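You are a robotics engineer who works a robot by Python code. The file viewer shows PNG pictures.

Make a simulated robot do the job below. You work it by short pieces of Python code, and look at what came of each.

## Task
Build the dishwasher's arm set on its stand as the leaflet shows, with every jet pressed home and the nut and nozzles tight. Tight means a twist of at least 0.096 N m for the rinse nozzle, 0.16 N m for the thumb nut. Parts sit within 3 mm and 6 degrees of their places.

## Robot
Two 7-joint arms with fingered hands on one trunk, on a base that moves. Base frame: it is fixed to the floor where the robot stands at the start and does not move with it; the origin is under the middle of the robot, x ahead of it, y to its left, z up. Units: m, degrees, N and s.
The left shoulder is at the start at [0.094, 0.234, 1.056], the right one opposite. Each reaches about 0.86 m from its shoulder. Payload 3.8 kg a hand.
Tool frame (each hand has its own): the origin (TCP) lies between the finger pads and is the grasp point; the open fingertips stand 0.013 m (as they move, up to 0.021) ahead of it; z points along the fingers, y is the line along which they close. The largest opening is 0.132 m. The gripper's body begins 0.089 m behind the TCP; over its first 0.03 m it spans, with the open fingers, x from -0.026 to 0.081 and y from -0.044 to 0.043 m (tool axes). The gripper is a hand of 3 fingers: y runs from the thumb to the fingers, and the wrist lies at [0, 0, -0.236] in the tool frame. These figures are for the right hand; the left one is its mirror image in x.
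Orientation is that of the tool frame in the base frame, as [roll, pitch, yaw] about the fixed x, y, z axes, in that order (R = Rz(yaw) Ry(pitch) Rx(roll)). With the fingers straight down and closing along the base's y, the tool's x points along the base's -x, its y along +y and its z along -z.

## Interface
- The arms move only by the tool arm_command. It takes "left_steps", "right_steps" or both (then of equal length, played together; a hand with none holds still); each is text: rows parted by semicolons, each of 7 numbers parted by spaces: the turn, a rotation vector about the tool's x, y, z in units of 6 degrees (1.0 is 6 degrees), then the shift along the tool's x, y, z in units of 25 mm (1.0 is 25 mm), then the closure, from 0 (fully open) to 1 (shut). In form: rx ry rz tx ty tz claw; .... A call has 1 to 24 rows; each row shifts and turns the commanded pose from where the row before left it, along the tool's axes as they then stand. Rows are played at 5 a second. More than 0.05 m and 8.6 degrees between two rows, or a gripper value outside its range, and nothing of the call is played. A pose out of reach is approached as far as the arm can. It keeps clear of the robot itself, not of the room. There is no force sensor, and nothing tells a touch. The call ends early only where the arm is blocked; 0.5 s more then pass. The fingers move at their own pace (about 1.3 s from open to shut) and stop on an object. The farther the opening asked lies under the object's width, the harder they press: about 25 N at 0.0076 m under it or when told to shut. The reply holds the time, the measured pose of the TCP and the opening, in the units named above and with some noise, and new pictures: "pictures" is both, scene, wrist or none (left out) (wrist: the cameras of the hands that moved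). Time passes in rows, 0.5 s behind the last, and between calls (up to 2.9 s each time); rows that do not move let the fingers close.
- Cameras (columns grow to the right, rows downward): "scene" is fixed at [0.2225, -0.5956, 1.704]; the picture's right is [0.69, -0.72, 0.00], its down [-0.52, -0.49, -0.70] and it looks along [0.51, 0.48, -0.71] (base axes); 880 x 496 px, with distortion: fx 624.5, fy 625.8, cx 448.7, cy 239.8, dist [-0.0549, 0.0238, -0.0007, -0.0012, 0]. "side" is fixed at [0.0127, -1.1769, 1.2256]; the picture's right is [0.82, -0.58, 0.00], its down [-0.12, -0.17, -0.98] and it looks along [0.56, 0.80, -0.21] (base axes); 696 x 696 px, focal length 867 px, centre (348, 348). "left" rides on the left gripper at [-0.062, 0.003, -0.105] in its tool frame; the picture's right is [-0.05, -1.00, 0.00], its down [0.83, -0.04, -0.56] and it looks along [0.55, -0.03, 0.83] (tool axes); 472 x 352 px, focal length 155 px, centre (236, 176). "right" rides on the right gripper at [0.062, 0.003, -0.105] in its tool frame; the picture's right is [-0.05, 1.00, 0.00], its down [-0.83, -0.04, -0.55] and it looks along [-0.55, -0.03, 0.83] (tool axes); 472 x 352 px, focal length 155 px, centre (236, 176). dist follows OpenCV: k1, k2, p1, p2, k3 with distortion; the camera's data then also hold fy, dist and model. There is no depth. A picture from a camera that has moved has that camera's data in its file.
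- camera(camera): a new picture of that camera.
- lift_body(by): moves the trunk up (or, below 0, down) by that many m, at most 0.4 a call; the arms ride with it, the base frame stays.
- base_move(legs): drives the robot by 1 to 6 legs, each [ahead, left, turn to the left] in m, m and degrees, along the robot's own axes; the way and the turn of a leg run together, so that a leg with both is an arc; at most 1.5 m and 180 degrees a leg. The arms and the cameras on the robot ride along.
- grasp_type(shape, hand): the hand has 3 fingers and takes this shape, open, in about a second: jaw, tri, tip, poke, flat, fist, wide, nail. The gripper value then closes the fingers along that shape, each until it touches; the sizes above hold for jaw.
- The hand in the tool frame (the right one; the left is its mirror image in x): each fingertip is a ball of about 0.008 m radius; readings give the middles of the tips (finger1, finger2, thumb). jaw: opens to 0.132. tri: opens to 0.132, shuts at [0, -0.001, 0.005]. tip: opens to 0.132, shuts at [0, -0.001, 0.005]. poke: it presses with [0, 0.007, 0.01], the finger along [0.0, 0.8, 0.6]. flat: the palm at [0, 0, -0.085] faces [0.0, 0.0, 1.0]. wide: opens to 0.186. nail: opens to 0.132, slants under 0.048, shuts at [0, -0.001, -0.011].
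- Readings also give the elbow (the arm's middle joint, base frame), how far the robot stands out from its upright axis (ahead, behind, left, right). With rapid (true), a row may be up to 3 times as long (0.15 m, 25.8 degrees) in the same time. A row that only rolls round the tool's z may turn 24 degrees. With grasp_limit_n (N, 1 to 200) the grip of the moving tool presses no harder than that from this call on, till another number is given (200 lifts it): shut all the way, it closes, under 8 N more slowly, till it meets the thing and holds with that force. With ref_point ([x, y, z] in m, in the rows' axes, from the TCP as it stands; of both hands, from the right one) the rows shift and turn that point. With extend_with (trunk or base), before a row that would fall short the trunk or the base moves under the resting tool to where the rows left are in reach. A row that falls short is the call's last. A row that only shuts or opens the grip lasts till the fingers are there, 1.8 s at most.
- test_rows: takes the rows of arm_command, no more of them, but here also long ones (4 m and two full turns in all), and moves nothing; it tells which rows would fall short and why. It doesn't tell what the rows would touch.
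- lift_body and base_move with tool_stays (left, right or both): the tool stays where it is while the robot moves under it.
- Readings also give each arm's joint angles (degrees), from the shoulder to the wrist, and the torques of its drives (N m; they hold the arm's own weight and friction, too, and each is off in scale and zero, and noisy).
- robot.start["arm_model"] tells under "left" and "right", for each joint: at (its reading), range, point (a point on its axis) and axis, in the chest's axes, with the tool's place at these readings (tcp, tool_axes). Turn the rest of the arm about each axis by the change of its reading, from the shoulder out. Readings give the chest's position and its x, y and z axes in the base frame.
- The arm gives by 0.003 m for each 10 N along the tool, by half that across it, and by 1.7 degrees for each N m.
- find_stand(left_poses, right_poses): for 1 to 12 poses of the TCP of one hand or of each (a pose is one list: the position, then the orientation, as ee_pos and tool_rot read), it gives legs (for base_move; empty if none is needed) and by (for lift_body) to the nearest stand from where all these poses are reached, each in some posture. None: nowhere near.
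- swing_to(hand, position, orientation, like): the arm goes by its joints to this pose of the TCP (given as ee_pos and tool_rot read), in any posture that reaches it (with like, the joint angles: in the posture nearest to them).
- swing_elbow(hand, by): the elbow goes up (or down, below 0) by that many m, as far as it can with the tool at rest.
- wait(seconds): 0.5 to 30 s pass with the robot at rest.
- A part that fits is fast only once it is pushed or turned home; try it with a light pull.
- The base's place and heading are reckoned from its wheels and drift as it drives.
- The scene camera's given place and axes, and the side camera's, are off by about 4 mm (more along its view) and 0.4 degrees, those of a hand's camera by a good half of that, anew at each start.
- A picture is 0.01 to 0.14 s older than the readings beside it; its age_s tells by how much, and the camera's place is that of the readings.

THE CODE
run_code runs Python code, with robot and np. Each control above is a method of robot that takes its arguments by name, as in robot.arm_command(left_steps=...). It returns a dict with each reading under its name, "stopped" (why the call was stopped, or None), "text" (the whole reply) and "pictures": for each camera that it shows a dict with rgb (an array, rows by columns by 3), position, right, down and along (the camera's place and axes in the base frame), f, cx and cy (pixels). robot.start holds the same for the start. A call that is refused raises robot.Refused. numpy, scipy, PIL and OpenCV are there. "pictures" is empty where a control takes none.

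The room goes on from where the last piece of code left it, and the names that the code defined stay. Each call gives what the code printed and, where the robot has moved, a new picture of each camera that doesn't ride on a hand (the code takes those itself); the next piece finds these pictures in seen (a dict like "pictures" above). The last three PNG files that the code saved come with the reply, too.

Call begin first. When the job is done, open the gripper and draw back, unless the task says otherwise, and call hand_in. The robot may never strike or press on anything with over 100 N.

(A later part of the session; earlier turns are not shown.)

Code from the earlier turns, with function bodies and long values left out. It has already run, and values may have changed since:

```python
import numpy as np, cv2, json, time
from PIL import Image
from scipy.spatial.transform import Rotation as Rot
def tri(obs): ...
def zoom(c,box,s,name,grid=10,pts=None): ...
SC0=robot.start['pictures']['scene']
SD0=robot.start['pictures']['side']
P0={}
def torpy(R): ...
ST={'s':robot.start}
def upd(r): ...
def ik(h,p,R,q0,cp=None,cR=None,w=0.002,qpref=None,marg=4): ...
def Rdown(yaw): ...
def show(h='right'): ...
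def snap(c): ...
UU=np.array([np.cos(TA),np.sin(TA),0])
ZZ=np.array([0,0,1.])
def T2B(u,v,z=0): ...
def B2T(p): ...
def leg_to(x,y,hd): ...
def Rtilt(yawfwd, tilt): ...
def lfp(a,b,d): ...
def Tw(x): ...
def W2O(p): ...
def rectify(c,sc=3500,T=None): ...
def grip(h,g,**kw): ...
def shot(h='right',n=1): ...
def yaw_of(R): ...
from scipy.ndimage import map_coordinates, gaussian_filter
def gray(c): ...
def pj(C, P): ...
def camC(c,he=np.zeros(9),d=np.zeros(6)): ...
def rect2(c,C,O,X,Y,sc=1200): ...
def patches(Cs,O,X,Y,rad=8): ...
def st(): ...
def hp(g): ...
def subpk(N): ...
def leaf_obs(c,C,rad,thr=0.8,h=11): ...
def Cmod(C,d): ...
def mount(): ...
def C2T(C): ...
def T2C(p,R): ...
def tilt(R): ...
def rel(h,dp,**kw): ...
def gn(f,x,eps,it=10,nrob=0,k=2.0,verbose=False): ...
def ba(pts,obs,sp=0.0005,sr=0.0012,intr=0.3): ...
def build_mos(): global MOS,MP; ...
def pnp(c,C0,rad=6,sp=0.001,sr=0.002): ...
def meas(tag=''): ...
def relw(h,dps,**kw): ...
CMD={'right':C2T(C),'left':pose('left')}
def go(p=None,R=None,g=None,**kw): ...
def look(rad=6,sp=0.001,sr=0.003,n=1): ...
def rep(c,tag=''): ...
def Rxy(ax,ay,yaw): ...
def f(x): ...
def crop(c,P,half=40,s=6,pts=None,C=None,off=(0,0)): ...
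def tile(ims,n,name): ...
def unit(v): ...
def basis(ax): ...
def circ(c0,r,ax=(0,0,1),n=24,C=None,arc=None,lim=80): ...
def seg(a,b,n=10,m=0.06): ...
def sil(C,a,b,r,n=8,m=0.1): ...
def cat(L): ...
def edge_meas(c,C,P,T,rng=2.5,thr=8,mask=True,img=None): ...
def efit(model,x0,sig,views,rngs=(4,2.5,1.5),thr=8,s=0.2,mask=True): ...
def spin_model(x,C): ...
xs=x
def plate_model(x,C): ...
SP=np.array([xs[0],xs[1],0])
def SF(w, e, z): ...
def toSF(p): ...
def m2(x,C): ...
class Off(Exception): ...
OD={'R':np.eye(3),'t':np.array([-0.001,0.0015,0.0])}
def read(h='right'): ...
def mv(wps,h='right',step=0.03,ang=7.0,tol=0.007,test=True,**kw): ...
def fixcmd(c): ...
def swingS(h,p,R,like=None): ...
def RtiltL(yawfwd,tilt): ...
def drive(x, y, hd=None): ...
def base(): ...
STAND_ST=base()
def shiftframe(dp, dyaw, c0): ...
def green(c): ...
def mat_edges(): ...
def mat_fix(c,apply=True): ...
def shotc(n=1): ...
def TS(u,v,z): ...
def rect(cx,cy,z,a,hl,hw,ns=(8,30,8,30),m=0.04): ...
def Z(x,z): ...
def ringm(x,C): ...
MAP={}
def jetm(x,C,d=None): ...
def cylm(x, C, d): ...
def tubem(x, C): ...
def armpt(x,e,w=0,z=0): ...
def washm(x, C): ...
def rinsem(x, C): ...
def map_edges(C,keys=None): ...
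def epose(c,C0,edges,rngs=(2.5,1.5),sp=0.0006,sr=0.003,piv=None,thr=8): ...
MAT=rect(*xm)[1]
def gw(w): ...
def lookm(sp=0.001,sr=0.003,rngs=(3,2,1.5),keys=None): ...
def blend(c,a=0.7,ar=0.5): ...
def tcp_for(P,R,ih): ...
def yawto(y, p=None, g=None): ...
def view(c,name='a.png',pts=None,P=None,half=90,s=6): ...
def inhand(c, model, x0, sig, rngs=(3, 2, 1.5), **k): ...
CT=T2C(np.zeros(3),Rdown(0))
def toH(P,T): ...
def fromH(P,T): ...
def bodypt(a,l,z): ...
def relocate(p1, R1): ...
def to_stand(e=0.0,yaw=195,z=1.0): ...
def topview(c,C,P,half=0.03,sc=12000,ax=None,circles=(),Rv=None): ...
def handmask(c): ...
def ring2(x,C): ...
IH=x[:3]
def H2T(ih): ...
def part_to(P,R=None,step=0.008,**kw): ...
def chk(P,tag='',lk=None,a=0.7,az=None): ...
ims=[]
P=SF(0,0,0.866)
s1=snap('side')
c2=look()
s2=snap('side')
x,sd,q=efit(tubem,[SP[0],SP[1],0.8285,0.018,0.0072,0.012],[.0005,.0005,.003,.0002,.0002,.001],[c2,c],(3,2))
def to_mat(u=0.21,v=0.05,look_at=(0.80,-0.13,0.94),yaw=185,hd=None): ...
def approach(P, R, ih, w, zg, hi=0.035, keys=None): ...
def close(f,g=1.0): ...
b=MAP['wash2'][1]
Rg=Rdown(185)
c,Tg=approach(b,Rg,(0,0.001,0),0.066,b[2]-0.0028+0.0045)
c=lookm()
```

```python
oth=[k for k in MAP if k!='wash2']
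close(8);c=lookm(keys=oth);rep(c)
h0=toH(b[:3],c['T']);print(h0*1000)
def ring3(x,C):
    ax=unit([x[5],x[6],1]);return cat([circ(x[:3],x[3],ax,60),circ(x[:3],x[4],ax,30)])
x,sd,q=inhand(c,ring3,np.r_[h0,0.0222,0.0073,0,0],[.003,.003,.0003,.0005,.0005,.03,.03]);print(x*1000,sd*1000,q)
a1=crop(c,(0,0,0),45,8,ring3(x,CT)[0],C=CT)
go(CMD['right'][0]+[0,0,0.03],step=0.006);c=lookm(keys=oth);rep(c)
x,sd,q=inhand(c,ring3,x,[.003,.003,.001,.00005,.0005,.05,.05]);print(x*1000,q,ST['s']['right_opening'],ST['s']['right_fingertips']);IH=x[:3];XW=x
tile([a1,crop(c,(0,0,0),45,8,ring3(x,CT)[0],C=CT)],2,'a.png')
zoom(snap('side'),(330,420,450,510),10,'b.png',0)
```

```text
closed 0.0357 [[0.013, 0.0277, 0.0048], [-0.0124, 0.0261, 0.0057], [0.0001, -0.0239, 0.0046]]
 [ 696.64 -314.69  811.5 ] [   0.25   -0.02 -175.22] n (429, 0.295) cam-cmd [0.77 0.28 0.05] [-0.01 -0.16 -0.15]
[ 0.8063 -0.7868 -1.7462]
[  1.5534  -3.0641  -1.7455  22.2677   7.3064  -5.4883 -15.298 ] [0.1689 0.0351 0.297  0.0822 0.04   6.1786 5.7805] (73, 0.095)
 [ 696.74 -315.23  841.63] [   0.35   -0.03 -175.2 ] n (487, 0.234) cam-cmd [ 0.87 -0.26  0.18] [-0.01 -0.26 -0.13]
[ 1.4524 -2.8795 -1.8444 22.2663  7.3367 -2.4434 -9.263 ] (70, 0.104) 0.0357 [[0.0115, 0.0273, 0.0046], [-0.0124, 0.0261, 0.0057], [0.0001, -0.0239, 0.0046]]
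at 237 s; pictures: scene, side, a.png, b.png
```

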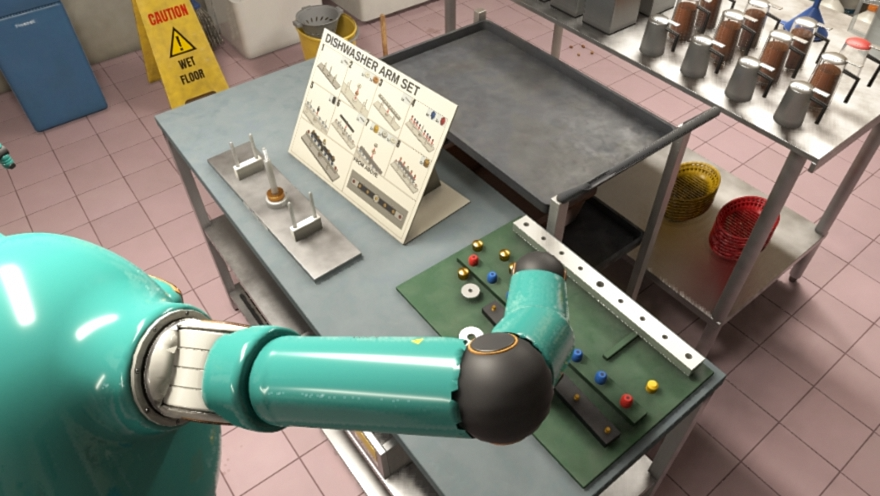

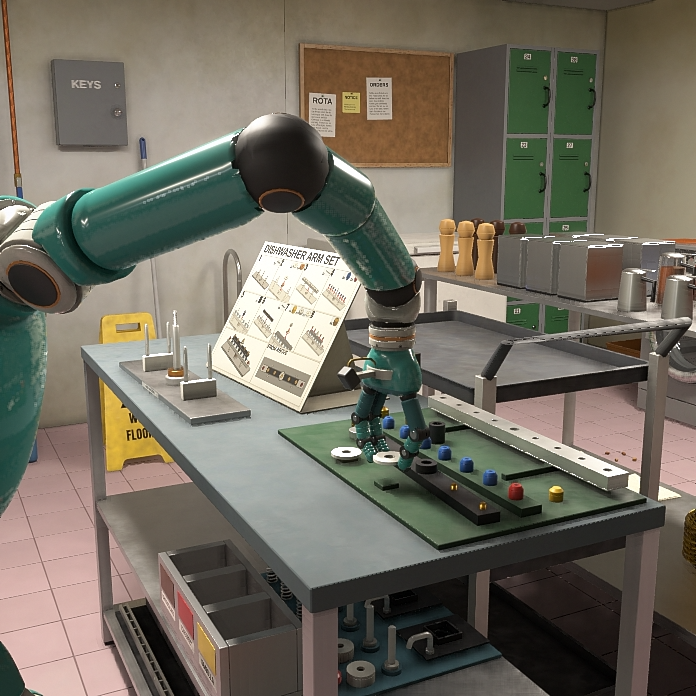

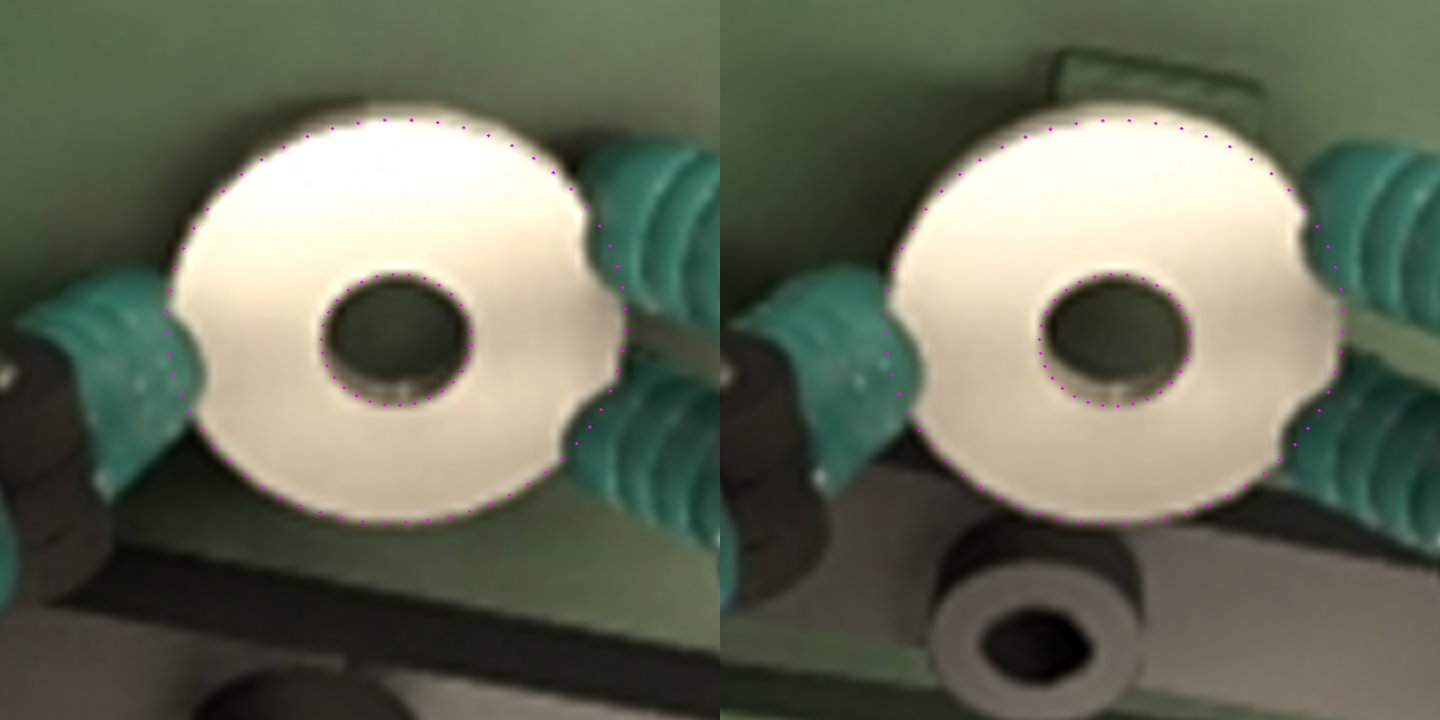

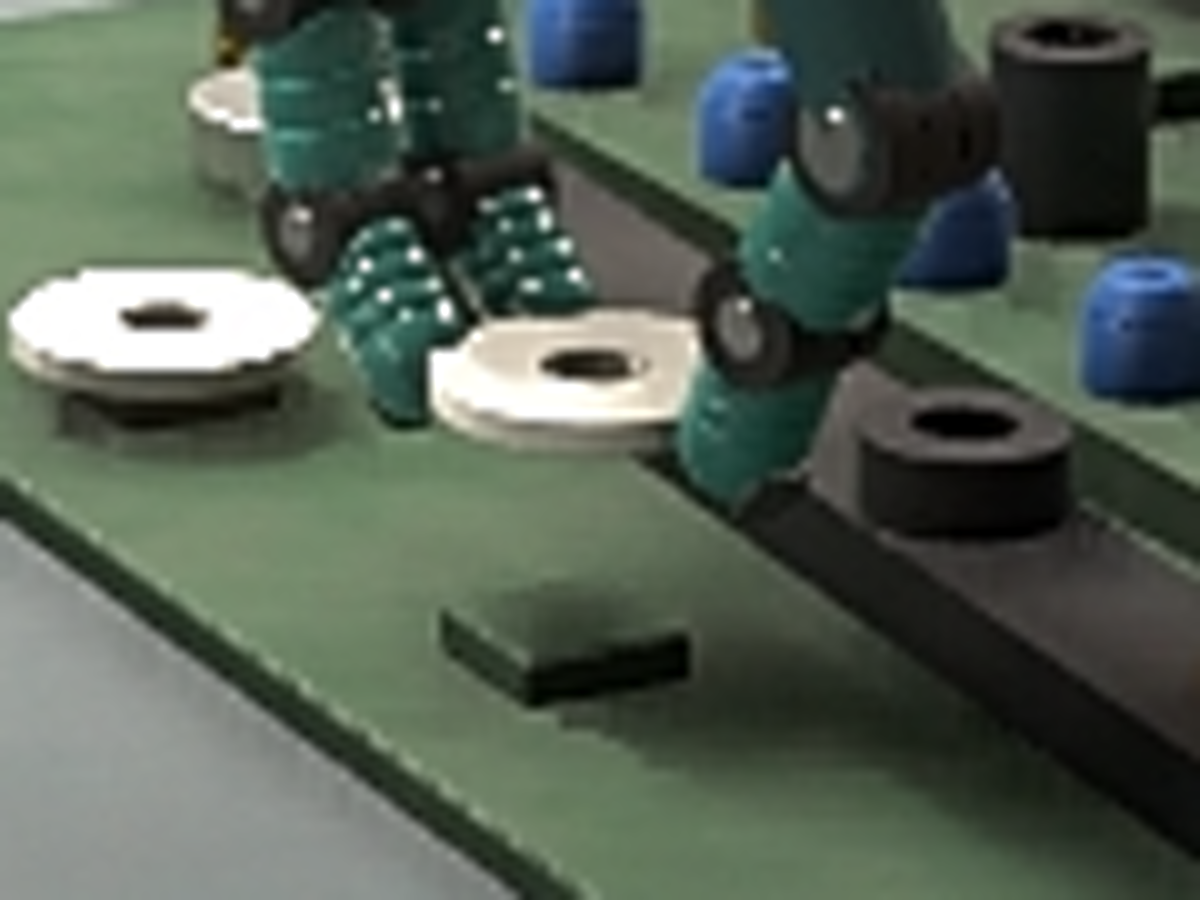

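```python
del MAP['wash2']
c=to_stand();Rg=Rdown(195)
x,sd,q=inhand(c,ring3,XW,[.003,.003,.0003,.0003,.0005,.03,.03]);print(x*1000,q);IH=x[:3];XW=x
def thread_on(zs,fit,step=0.005,slow=0.93,tolz=0.002):
    ims=[]
    for z in zs:
        P=SF(0,0,z);part_to(P,step=0.012 if z>0.955 else step);c=chk(P,z,a=0.8 if z>0.96 else 0.35,az=0.7 if z>0.95 else 0)
        x=fit(c);print('   ih',(x*1000).round(2))
        ims.append(crop(c,P,35,6,spin_model(xs,c['C'])[0]))
        if fromH(IH,c['T'])[2]-z>tolz and z<0.96 or np.linalg.norm(x[:2]-IH[:2])>0.0015: print('CAUGHT');tile(ims,4,'a.png');raise Off('caught')
    tile(ims,4,'a.png');return c
fitw=lambda c:inhand(c,ring3,XW,[.002,.002,.0003,.0003,.0005,.03,.03],(2,1.5))[0]
c=thread_on((0.98,0.962,0.945,0.934,0.925,0.920,0.914,0.89),fitw)
```

```text
base [ 0.1498  0.4699 20.4   ] read-cmd [0.2 6.3 1.9]
n 72
fix [-4.3 -2.7  1. ] -0.05
[  1.8308  -2.5818  -1.871   22.1425   7.3852  18.5217 -11.2487] (74, 0.108)
0.98 part err [ 0.47 -0.17  0.26] tilt [ 0.38 -0.14] n 73 open 0.0349 tq [12.34, 4.98, 4.83, -0.87, -0.1, 0.05, -0.08]
   ih [ 1.87 -2.62 -1.88 22.09  7.35 27.32  4.48]
0.962 part err [-0.59 -0.11 -0.82] tilt [ 0.48 -0.2 ] n 65 open 0.0349 tq [11.57, 4.72, 4.9, -1.46, -0.05, 0.04, -0.17]
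   ih [ 1.88 -2.62 -1.88 22.1   7.36 24.37  4.67]
0.945 part err [-0.11  0.48  0.35] tilt [ 0.43 -0.13] n 59 open 0.0349 tq [11.32, 5.5, 4.92, -0.74, -0.11, 0.0, -0.07]
   ih [  1.88  -2.6   -1.87  22.17   7.33  24.69 -11.23]
0.934 part err [0.21 0.15 0.46] tilt [ 0.45 -0.11] n 55 open 0.0349 tq [11.65, 5.12, 4.97, -0.59, -0.02, 0.03, -0.14]
   ih [ 1.89 -2.61 -1.87 22.17  7.36 26.64 -7.28]
0.925 part err [0.16 0.13 0.85] tilt [ 0.43 -0.15] n 51 open 0.0349 tq [11.34, 5.18, 4.91, -0.49, -0.07, 0.01, -0.11]
   ih [ 1.87 -2.62 -1.88 22.12  7.39 21.52 -5.46]
0.92 part err [0.18 0.1  0.61] tilt [ 0.43 -0.12] n 48 open 0.0349 tq [11.46, 5.17, 4.95, -0.45, -0.07, 0.02, -0.13]
   ih [  2.01  -2.61  -1.91  21.98   7.43  46.01 -10.07]
0.914 part err [ 0.56 -0.13  1.  ] tilt [ 0.4  -0.14] n 47 open 0.0349 tq [11.26, 5.69, 4.94, -0.76, -0.02, 0.01, -0.13]
   ih [ 1.87 -2.63 -1.87 22.12  7.59 18.76 -5.24]
0.89 part err [-0.11 -0.77  0.69] tilt [ 0.45 -0.11] n 38 open 0.0349 tq [11.85, 5.31, 4.75, -0.78, -0.11, 0.11, -0.08]
   ih [  2.16  -2.66  -1.88  22.1    7.48  36.96 -11.74]
at 253 s; pictures: scene, side, a.png
```

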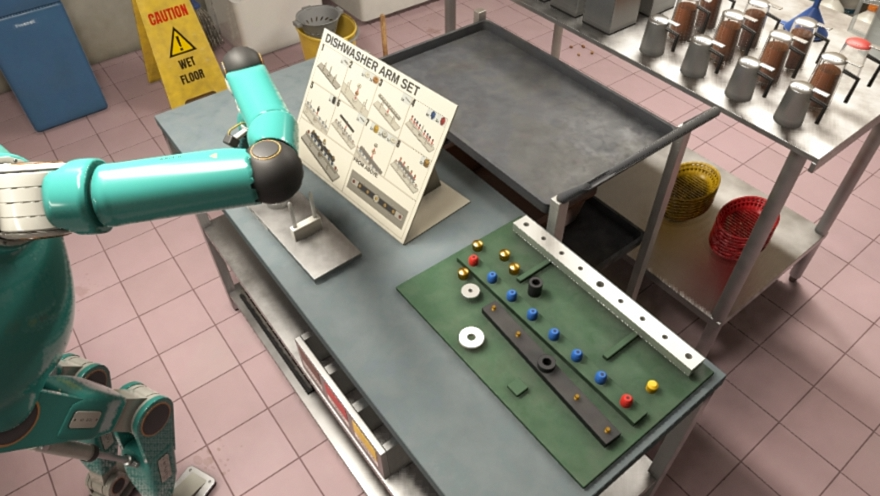

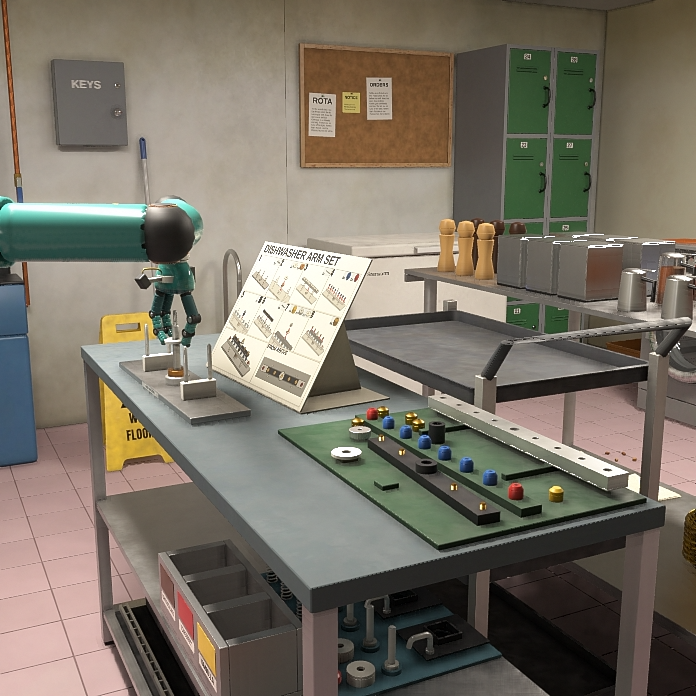

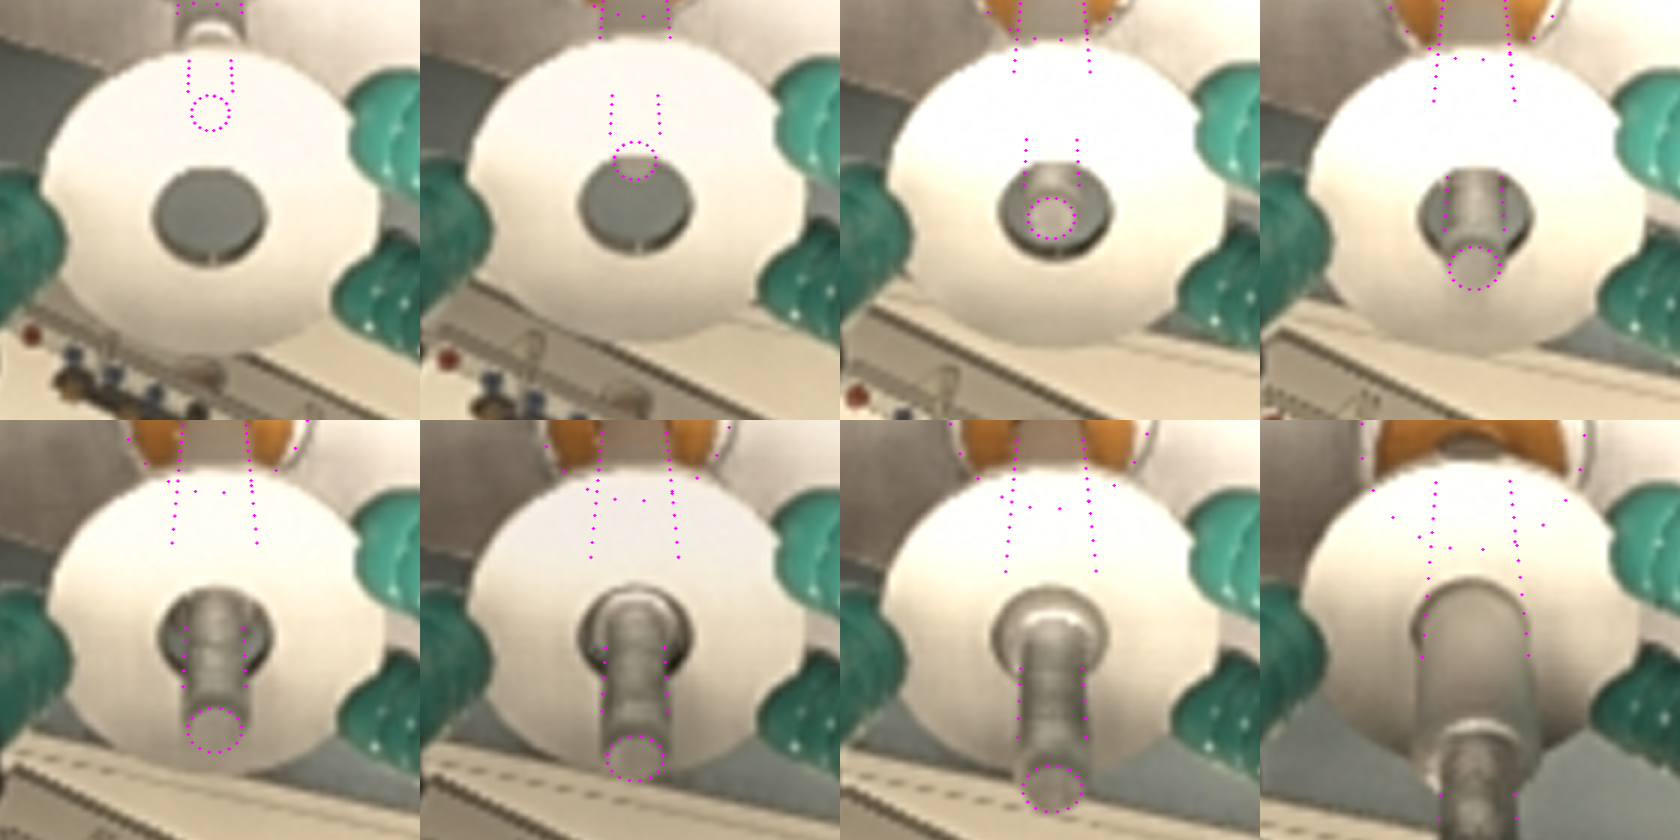

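```python
P=SF(0,0,0.865);part_to(P,step=0.006);c=chk(P,a=0.3,az=0);print(c['T'][0])
grip('right',gw(0.058));upd(robot.wait(seconds=0.5));c2=look();s2=snap('side')
go(CMD['right'][0]+[0,0,0.11],step=0.02)
c=look();rep(c)
x,sd,q=efit(lambda x,C:circ(x[:3],0.0222,unit([x[3],x[4],1]),40),[SP[0],SP[1],0.835,0,0],[.0005,.0005,.003,.05,.05],[c2,c],(3,2));print(x*1000,q)
a=zoom(s2,(130,300,230,400),6,None,0);Image.fromarray(np.hstack([a,crop(c2,SF(0,0,0.835),50,6,circ(x[:3],0.0222)[0])])).save('a.png')
```

```text
part err [ 0.03 -0.55  0.34] tilt [ 0.34 -0.1 ] n 22 open 0.0349 tq [11.47, 5.76, 5.03, -0.22, -0.07, 0.03, -0.1]
[0.6912 0.3494 0.8672]
 [691.1  349.78 978.03] [   0.5    -0.15 -165.19] n 71 cam-cmd [-0.08 -0.04  1.16] [-0.15 -0.5  -0.19]
[689.2011 352.4061 835.0971   1.4656   1.9131] (59, 0.106)
at 257 s; pictures: scene, side, a.png
```

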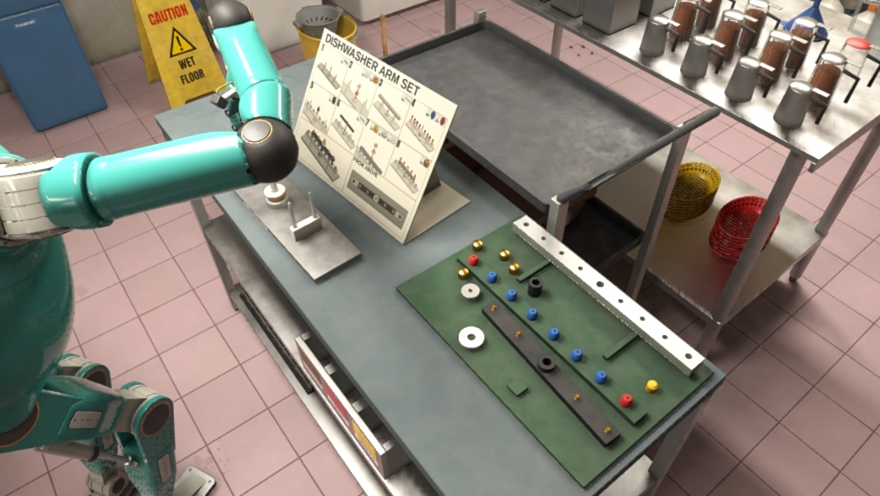

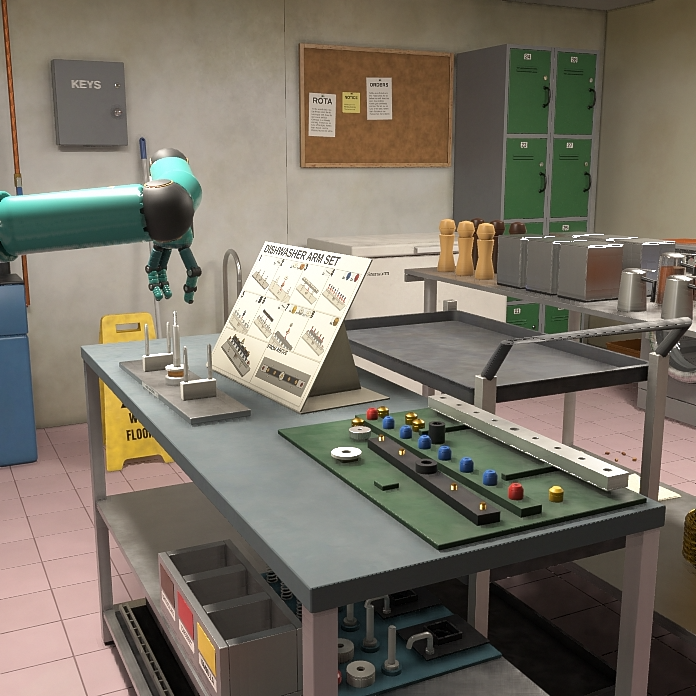

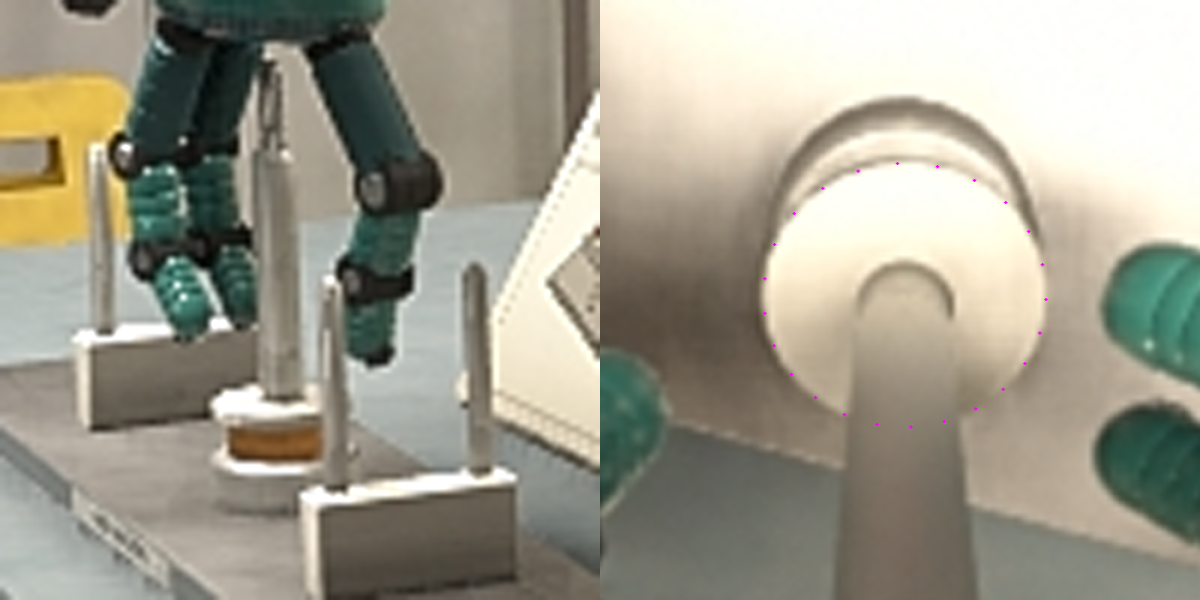

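```python
print('cart',[B2T(tri([(SC0,a),(SD0,b)])[0]) for a,b in(((556,199),(486,378)),((566,196),(503,343)),((716,112),(689,322)))],B2T(P0['tab_fr']))
to_mat(0.255,0.05,(0.84,-0.13,0.94),200)
w=MAP['warm'][1];Rg=Rdown(np.degrees(w[3])+270)
q,e,ea=ik('right',OD['R'].T@(w[:3]-OD['t']),Rg,ST['s']['right_joint angles']);print(q,e)
```

```text
cart [array([1.0742, 0.0688, 0.8462]), array([1.0456, 0.0064, 0.9196]), array([1.4933, 0.0026, 0.9236])] [ 1.0417 -0.3892  0.7817]
base [ 0.2564  0.0241 20.9   ] read-cmd [6.  2.2 1.3]
matfix [28.5 -7.5] -0.5 74 0.29 [0.17 0.08 0.83]
(204, 0.353)
fix [ 1.1 -0.2 -0.1] 0.28
[ 71.4554  82.8598 -56.5699  73.8183 -87.6594  80.4478  37.9675] 2.0613949174564203e-06
at 265 s; pictures: scene, side
```

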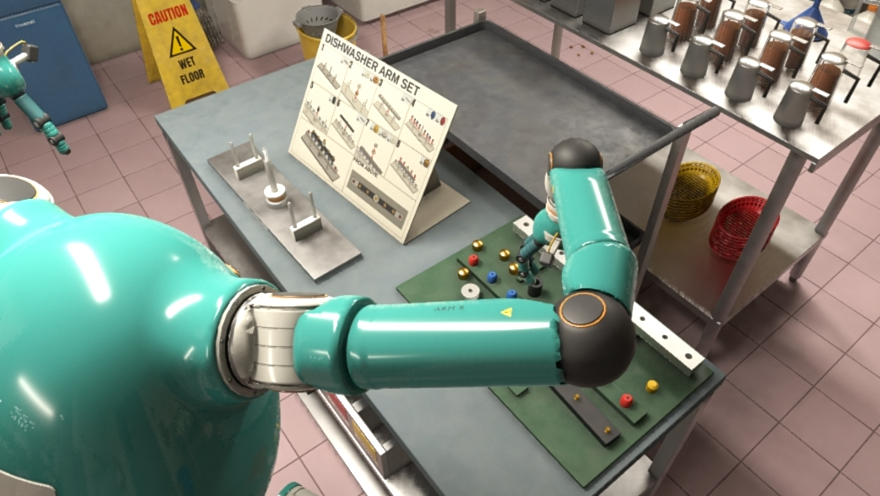

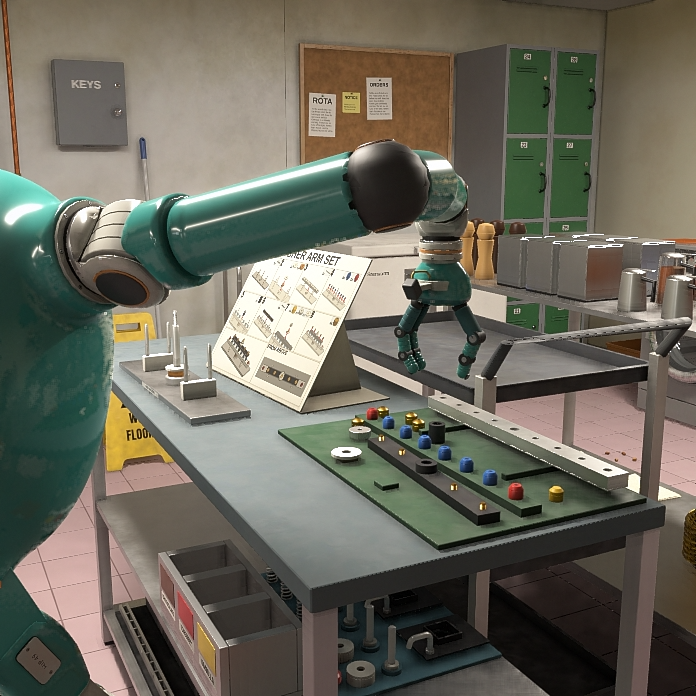

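```python
c=shotc();zoom(c,(0,0,472,352),3,'a.png',0,None);Image.fromarray(crop(c,c['C'][0]+c['C'][1][2]*0.1,236,3,map_edges(c['C'])[0])[180:1236]).save('a.png')
```

```text
at 265 s; pictures: a.png
```

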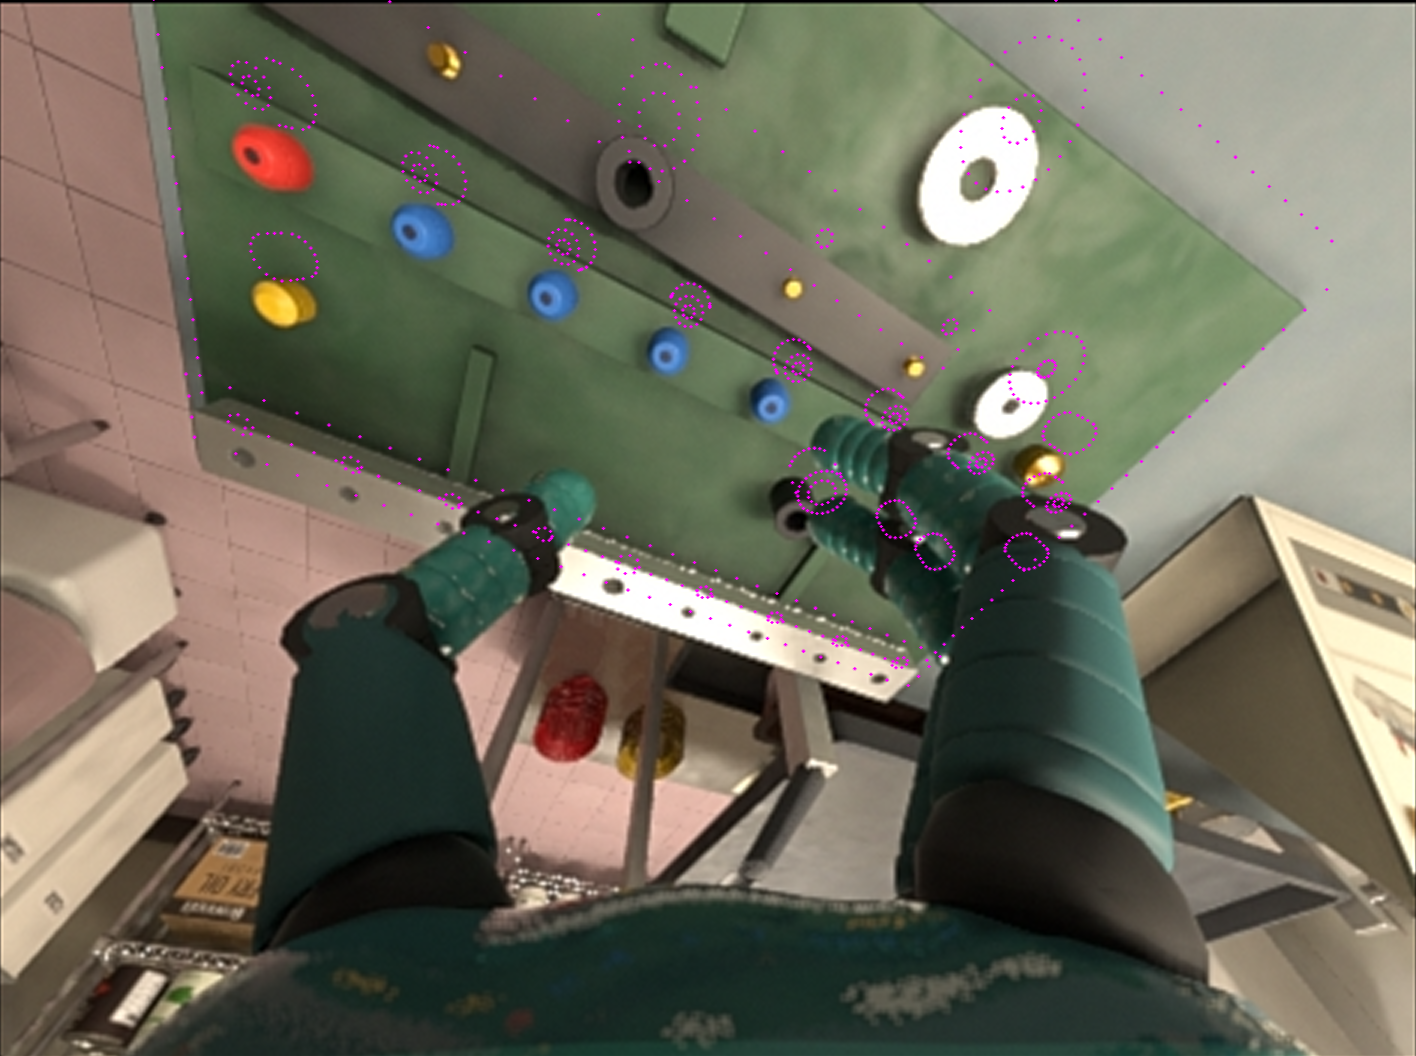

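```python
def mat_fix(c,apply=True,rng=0.045):
    C0=T2C(*CMD['right']);p0=CMD['right'][0];hm=handmask(c)
    P,T=map_edges(C0,[k for k in MAP if k!='mat']) if len(MAP)>1 else (np.zeros((0,3)),np.zeros((0,3)))
    Pm,Tm=cat([seg(MAT[i],MAT[(i+1)%4],40,0.03) for i in(0,1,2,3)]);cen=MAT.mean(0);N=np.cross(Tm,ZZ);N*=np.sign(((Pm-cen)*N).sum(1))[:,None]
    keep=(N@UU<0.5);Pm=Pm[keep];N=N[keep];G=green(c)
    I=gaussian_filter(c['rgb'].astype('f4'),(1,1,0));gy,gx=np.gradient(I,axis=(0,1))
    def at(A,uv): return A[np.clip(uv[:,1].round().astype(int),0,351),np.clip(uv[:,0].round().astype(int),0,471)]
    def vis(uv,z): return (z>0.03)&(uv.min(1)>1)&(uv[:,0]<470)&(uv[:,1]<350)&(at(hm,uv)==0)
    g=np.arange(-rng,rng+1e-6,0.0015);Sx=np.zeros((len(g),len(g)))
    for i,dx in enumerate(g):
        for j,dy in enumerate(g):
            C=(C0[0]+[dx,dy,0],)+C0[1:];s=0
            if len(P):
                uv,z=pj(C,P);t=unit(pj(C,P+T*1e-4)[0]-uv);k=vis(uv,z)
                s=np.clip(np.sqrt(((at(gx,uv)*t[:,1:]-at(gy,uv)*t[:,:1])**2).mean(1))/10,0,1)[k].sum()
            a,z=pj(C,Pm-N*0.003);b,_=pj(C,Pm+N*0.003);k=vis(a,z)&vis(b,z)
            Sx[i,j]=s+2*np.clip((at(G,a)-at(G,b))/60,-1,1)[k].sum()
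    i,j=np.unravel_index(Sx.argmax(),Sx.shape);S2=Sx.copy();S2[max(0,i-5):i+6,max(0,j-5):j+6]=0
    print('matfix',round(g[i]*1000,1),round(g[j]*1000,1),'score',round(Sx.max()),'next',round(S2.max()))
    if apply: shiftframe((g[i],g[j]),0,p0)
def to_mat(u=0.21,v=0.05,look_at=(0.79,-0.13,0.94),yaw=185,hd=None):
    p=CMD['right'][0]
    if p[2]<0.975: go((p[0],p[1],0.98))
    yawto(195,bodypt(0.43,-0.29,1.0))
    x0,y0,_=base();t=W2O(T2B(u,v));k=(t[1]-y0)/0.46
    drive(t[0]-0.003*k,t[1]-0.013*k,hd if hd is not None else STAND_ST[2]);shiftframe((0.003*k,0.013*k),0.2*k,CMD['right'][0])
    yawto(yaw,TS(*look_at));upd(robot.wait(seconds=0.5));return fix_at_mat()
def fix_at_mat():
    c=shotc();mat_fix(c);c=lookm(0.003,0.005,(4,3,2,1.5));print(c['n'])
    if c['n'][1]>0.27: raise Off('poor mat fix')
    relocate(*c['T']);return c
c=fix_at_mat()
c,Tg=approach(w[:3],Rg,(0,0.0005,0),0.060,w[2]-0.0065+0.0045);show()
view(c,pts=map_edges(c['C'])[0],half=120,s=4)
```

```text
matfix -21.0 4.5 score 668 next 366
(619, 0.164)
fix [-0.8  0.9  0.9] -0.01
Traceback (most recent call last):
  File "code43", line 34, in <module>
    c,Tg=approach(w[:3],Rg,(0,0.0005,0),0.060,w[2]-0.0065+0.0045);show()
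         ~~~~~~~~^^^^^^^^^^^^^^^^^^^^^^^^^^^^^^^^^^^^^^^^^^^^^^^^
  File "code37", line 12, in approach
    yawto(yaw_of(R),Z(P,max(zg+0.07,0.88)),gw(w))
    ~~~~~^^^^^^^^^^^^^^^^^^^^^^^^^^^^^^^^^^^^^^^^
  File "code31", line 16, in yawto
    return mv([(p0+(p-p0)*(i+1)/n,Rdown(y0+d*(i+1)/n),g) for i in range(n)],ang=8)
  File "code25", line 25, in mv
    raise Off('stopped=%s err %s mm %.1f deg'%(r['stopped'],((pr-p)*1000).round(1),ea))
Off: stopped=None err [7.1 2.5 2.7] mm 0.6 deg
at 267 s; pictures: scene, side
```

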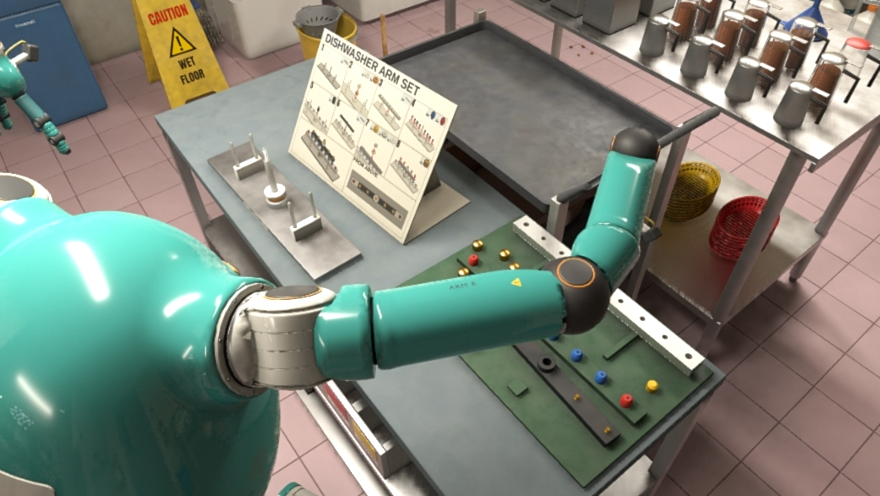

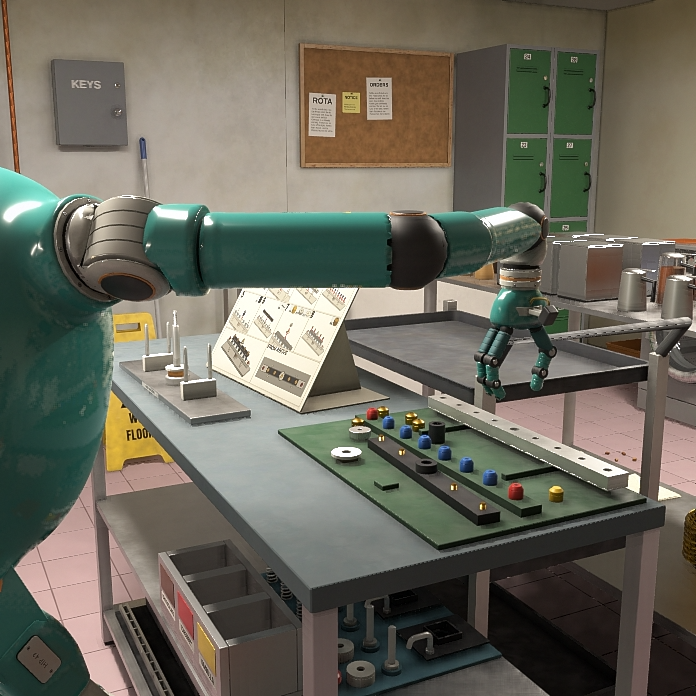

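```python
def relocate(p1,R1):
    p,R=CMD['right'];dy=(yaw_of(R1)-yaw_of(R)+180)%360-180
    print('fix',((p1-p)*1000).round(1),round(dy,2));shiftframe(p1-p,dy,p)
    p,R=CMD['right'];rv=Rot.from_matrix(R1@R.T).as_rotvec();CMD['right']=(p1.copy(),Rot.from_rotvec(0.6*rv).as_matrix()@R)
    pr,Rr=read();dy=(yaw_of(R1)-yaw_of(Rr)+180)%360-180;Rz=Rot.from_euler('z',dy*0.6,degrees=True).as_matrix()
    OD['R']=Rz@OD['R'];OD['t']=Rz@(OD['t']-pr)+p1;CMD['left']=read('left')
def drive(x,y,hd=None):
    po=OD['R'].T@(np.array([x,y,0])-OD['t']);hdo=ST['s']['robot x, y, heading'][2] if hd is None else hd-yaw_of(OD['R'])
    b0=np.array(ST['s']['robot x, y, heading']);l=leg_to(po[0],po[1],hdo)
    legs=[[l[0],l[1],0]]+([[0,0,l[2]]] if abs(l[2])>2 else [])
    r=upd(robot.base_move(legs=legs));b1=np.array(r['robot x, y, heading'])
    if r['stopped']: print('BASE STOPPED',r['stopped'])
    Rz=Rot.from_euler('z',b1[2]-b0[2],degrees=True).as_matrix()
    p,R=CMD['right'];CMD['right']=(Z(read()[0],p[2]),Rz@R);CMD['left']=read('left')
    return r
c=lookm(0.003,0.005,(4,3,2,1.5));rep(c);relocate(*c['T'])
c,Tg=approach(w[:3],Rg,(0,0.0005,0),0.060,w[2]-0.0065+0.0045);show()
view(c,pts=map_edges(c['C'])[0],half=120,s=4)
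```

```text
[ 952.85 -289.89  894.2 ] [  0.07   0.05 -98.41] n (436, 0.202) cam-cmd [1.61 1.65 0.26] [ 0.05 -0.07  0.28]
fix [1.6 1.7 0.3] 0.28
 [ 951.49 -292.06  858.63] [  0.14  -0.01 -98.93] n (387, 0.211) cam-cmd [-0.25 -0.44 -0.3 ] [-0.01 -0.14 -0.25]
 [ 952.53 -291.98  839.5 ] [  0.13  -0.07 -98.93] n (354, 0.22) cam-cmd [ 0.8  -0.36 -0.43] [-0.07 -0.13 -0.24]
right [0.9603, -0.2669, 0.8409] [-179.7, 0.0, -97.9] open 0.0596 q [72.7, 77.4, -51.3, 63.4, -91.9, 85.5, 31.5] elb [0.6733, -0.3598, 1.1039]
at 270 s; pictures: scene, side, a.png
```

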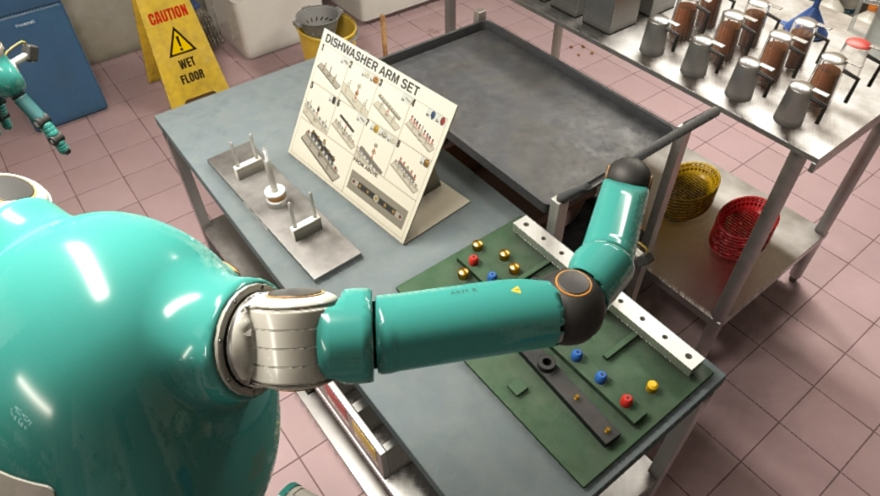

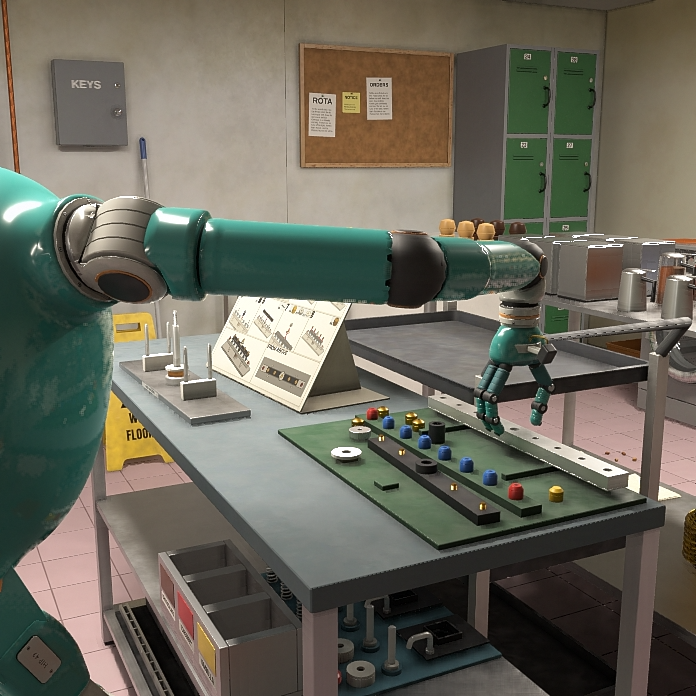

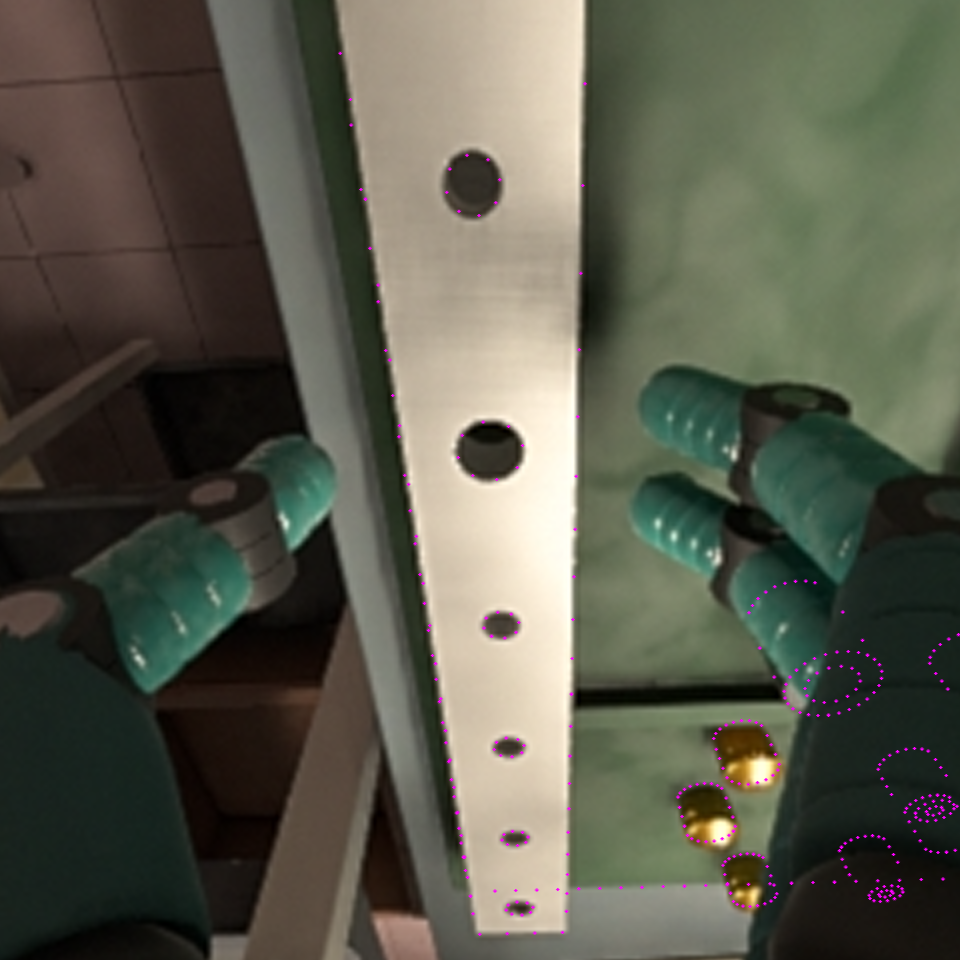

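```python
go(Tg,step=0.006);c=lookm();rep(c)
oth=[k for k in MAP if k!='warm']
close(25);c=lookm(keys=oth);rep(c)
WD=w.copy()
def posed(edges,x):  # x: position, then rotation vector
    R=Rot.from_rotvec(x[3:6]).as_matrix();return edges[0]@R.T+x[:3],edges[1]@R.T
# arm along its own x axis
def wash_edges():
    x=np.r_[0,0,0,-np.pi/2,WD[4:]];return cat([rect(*x[:6],ns=(6,70,6,70),m=0.02)[0]]+[circ(armpt(x,0.05*i),x[6] if i==0 else x[8] if abs(i)==4 else x[7],n=20) for i in range(-4,5)])
WE=wash_edges()
h0=toH(w[:3],c['T']);print(h0*1000)
x,sd,q=inhand(c,lambda x,C:posed(WE,x),np.r_[h0,0,0,0],[.003,.003,.001,.02,.02,.02]);print(x[:3]*1000,np.degrees(x[3:]),q)
a1=crop(c,(0,0,0),120,4,posed(WE,x)[0],C=CT)
go(CMD['right'][0]+[0,0,0.03]-UU*0.003,step=0.005);c=lookm(keys=oth);rep(c)
x,sd,q=inhand(c,lambda x,C:posed(WE,x),x,[.003,.003,.002,.03,.03,.02],(4,3,2,1.5));print(x[:3]*1000,np.degrees(x[3:]),sd*1000,q,ST['s']['right_opening'],ST['s']['right_fingertips']);IH=x[:3];XW=x
tile([a1,crop(c,(0,0,0),120,4,posed(WE,x)[0],C=CT)],2,'a.png')
```

```text
[ 952.21 -291.41  823.97] [  0.13   0.01 -98.88] n (325, 0.203) cam-cmd [0.47 0.21 0.04] [ 0.03 -0.09 -0.12]
closed 0.0316 [[0.0121, 0.0236, 0.005], [-0.0126, 0.0235, 0.0051], [0.0, -0.0234, 0.0039]]
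 [ 952.02 -291.32  823.05] [  0.03  -0.03 -98.87] n (249, 0.167) cam-cmd [ 0.29  0.3  -0.88] [-0.01  0.01 -0.12]
[ 0.3454 -0.7362  2.8821]
[-0.4001 -0.8867  1.9869] [0.083  0.0967 0.2592] (216, 0.133)
 [ 949.05 -291.17  852.95] [  0.03  -0.03 -98.93] n (278, 0.21) cam-cmd [ 0.28  0.   -0.98] [-0.01  0.01 -0.17]
[-0.4071 -0.9057  1.7147] [0.1118 0.4855 0.3185] [0.055  0.025  0.0831 6.7389 0.4763 0.2166] (215, 0.14) 0.0315 [[0.0121, 0.0236, 0.005], [-0.0126, 0.0235, 0.0051], [0.0, -0.0234, 0.0039]]
at 275 s; pictures: scene, side, a.png
```

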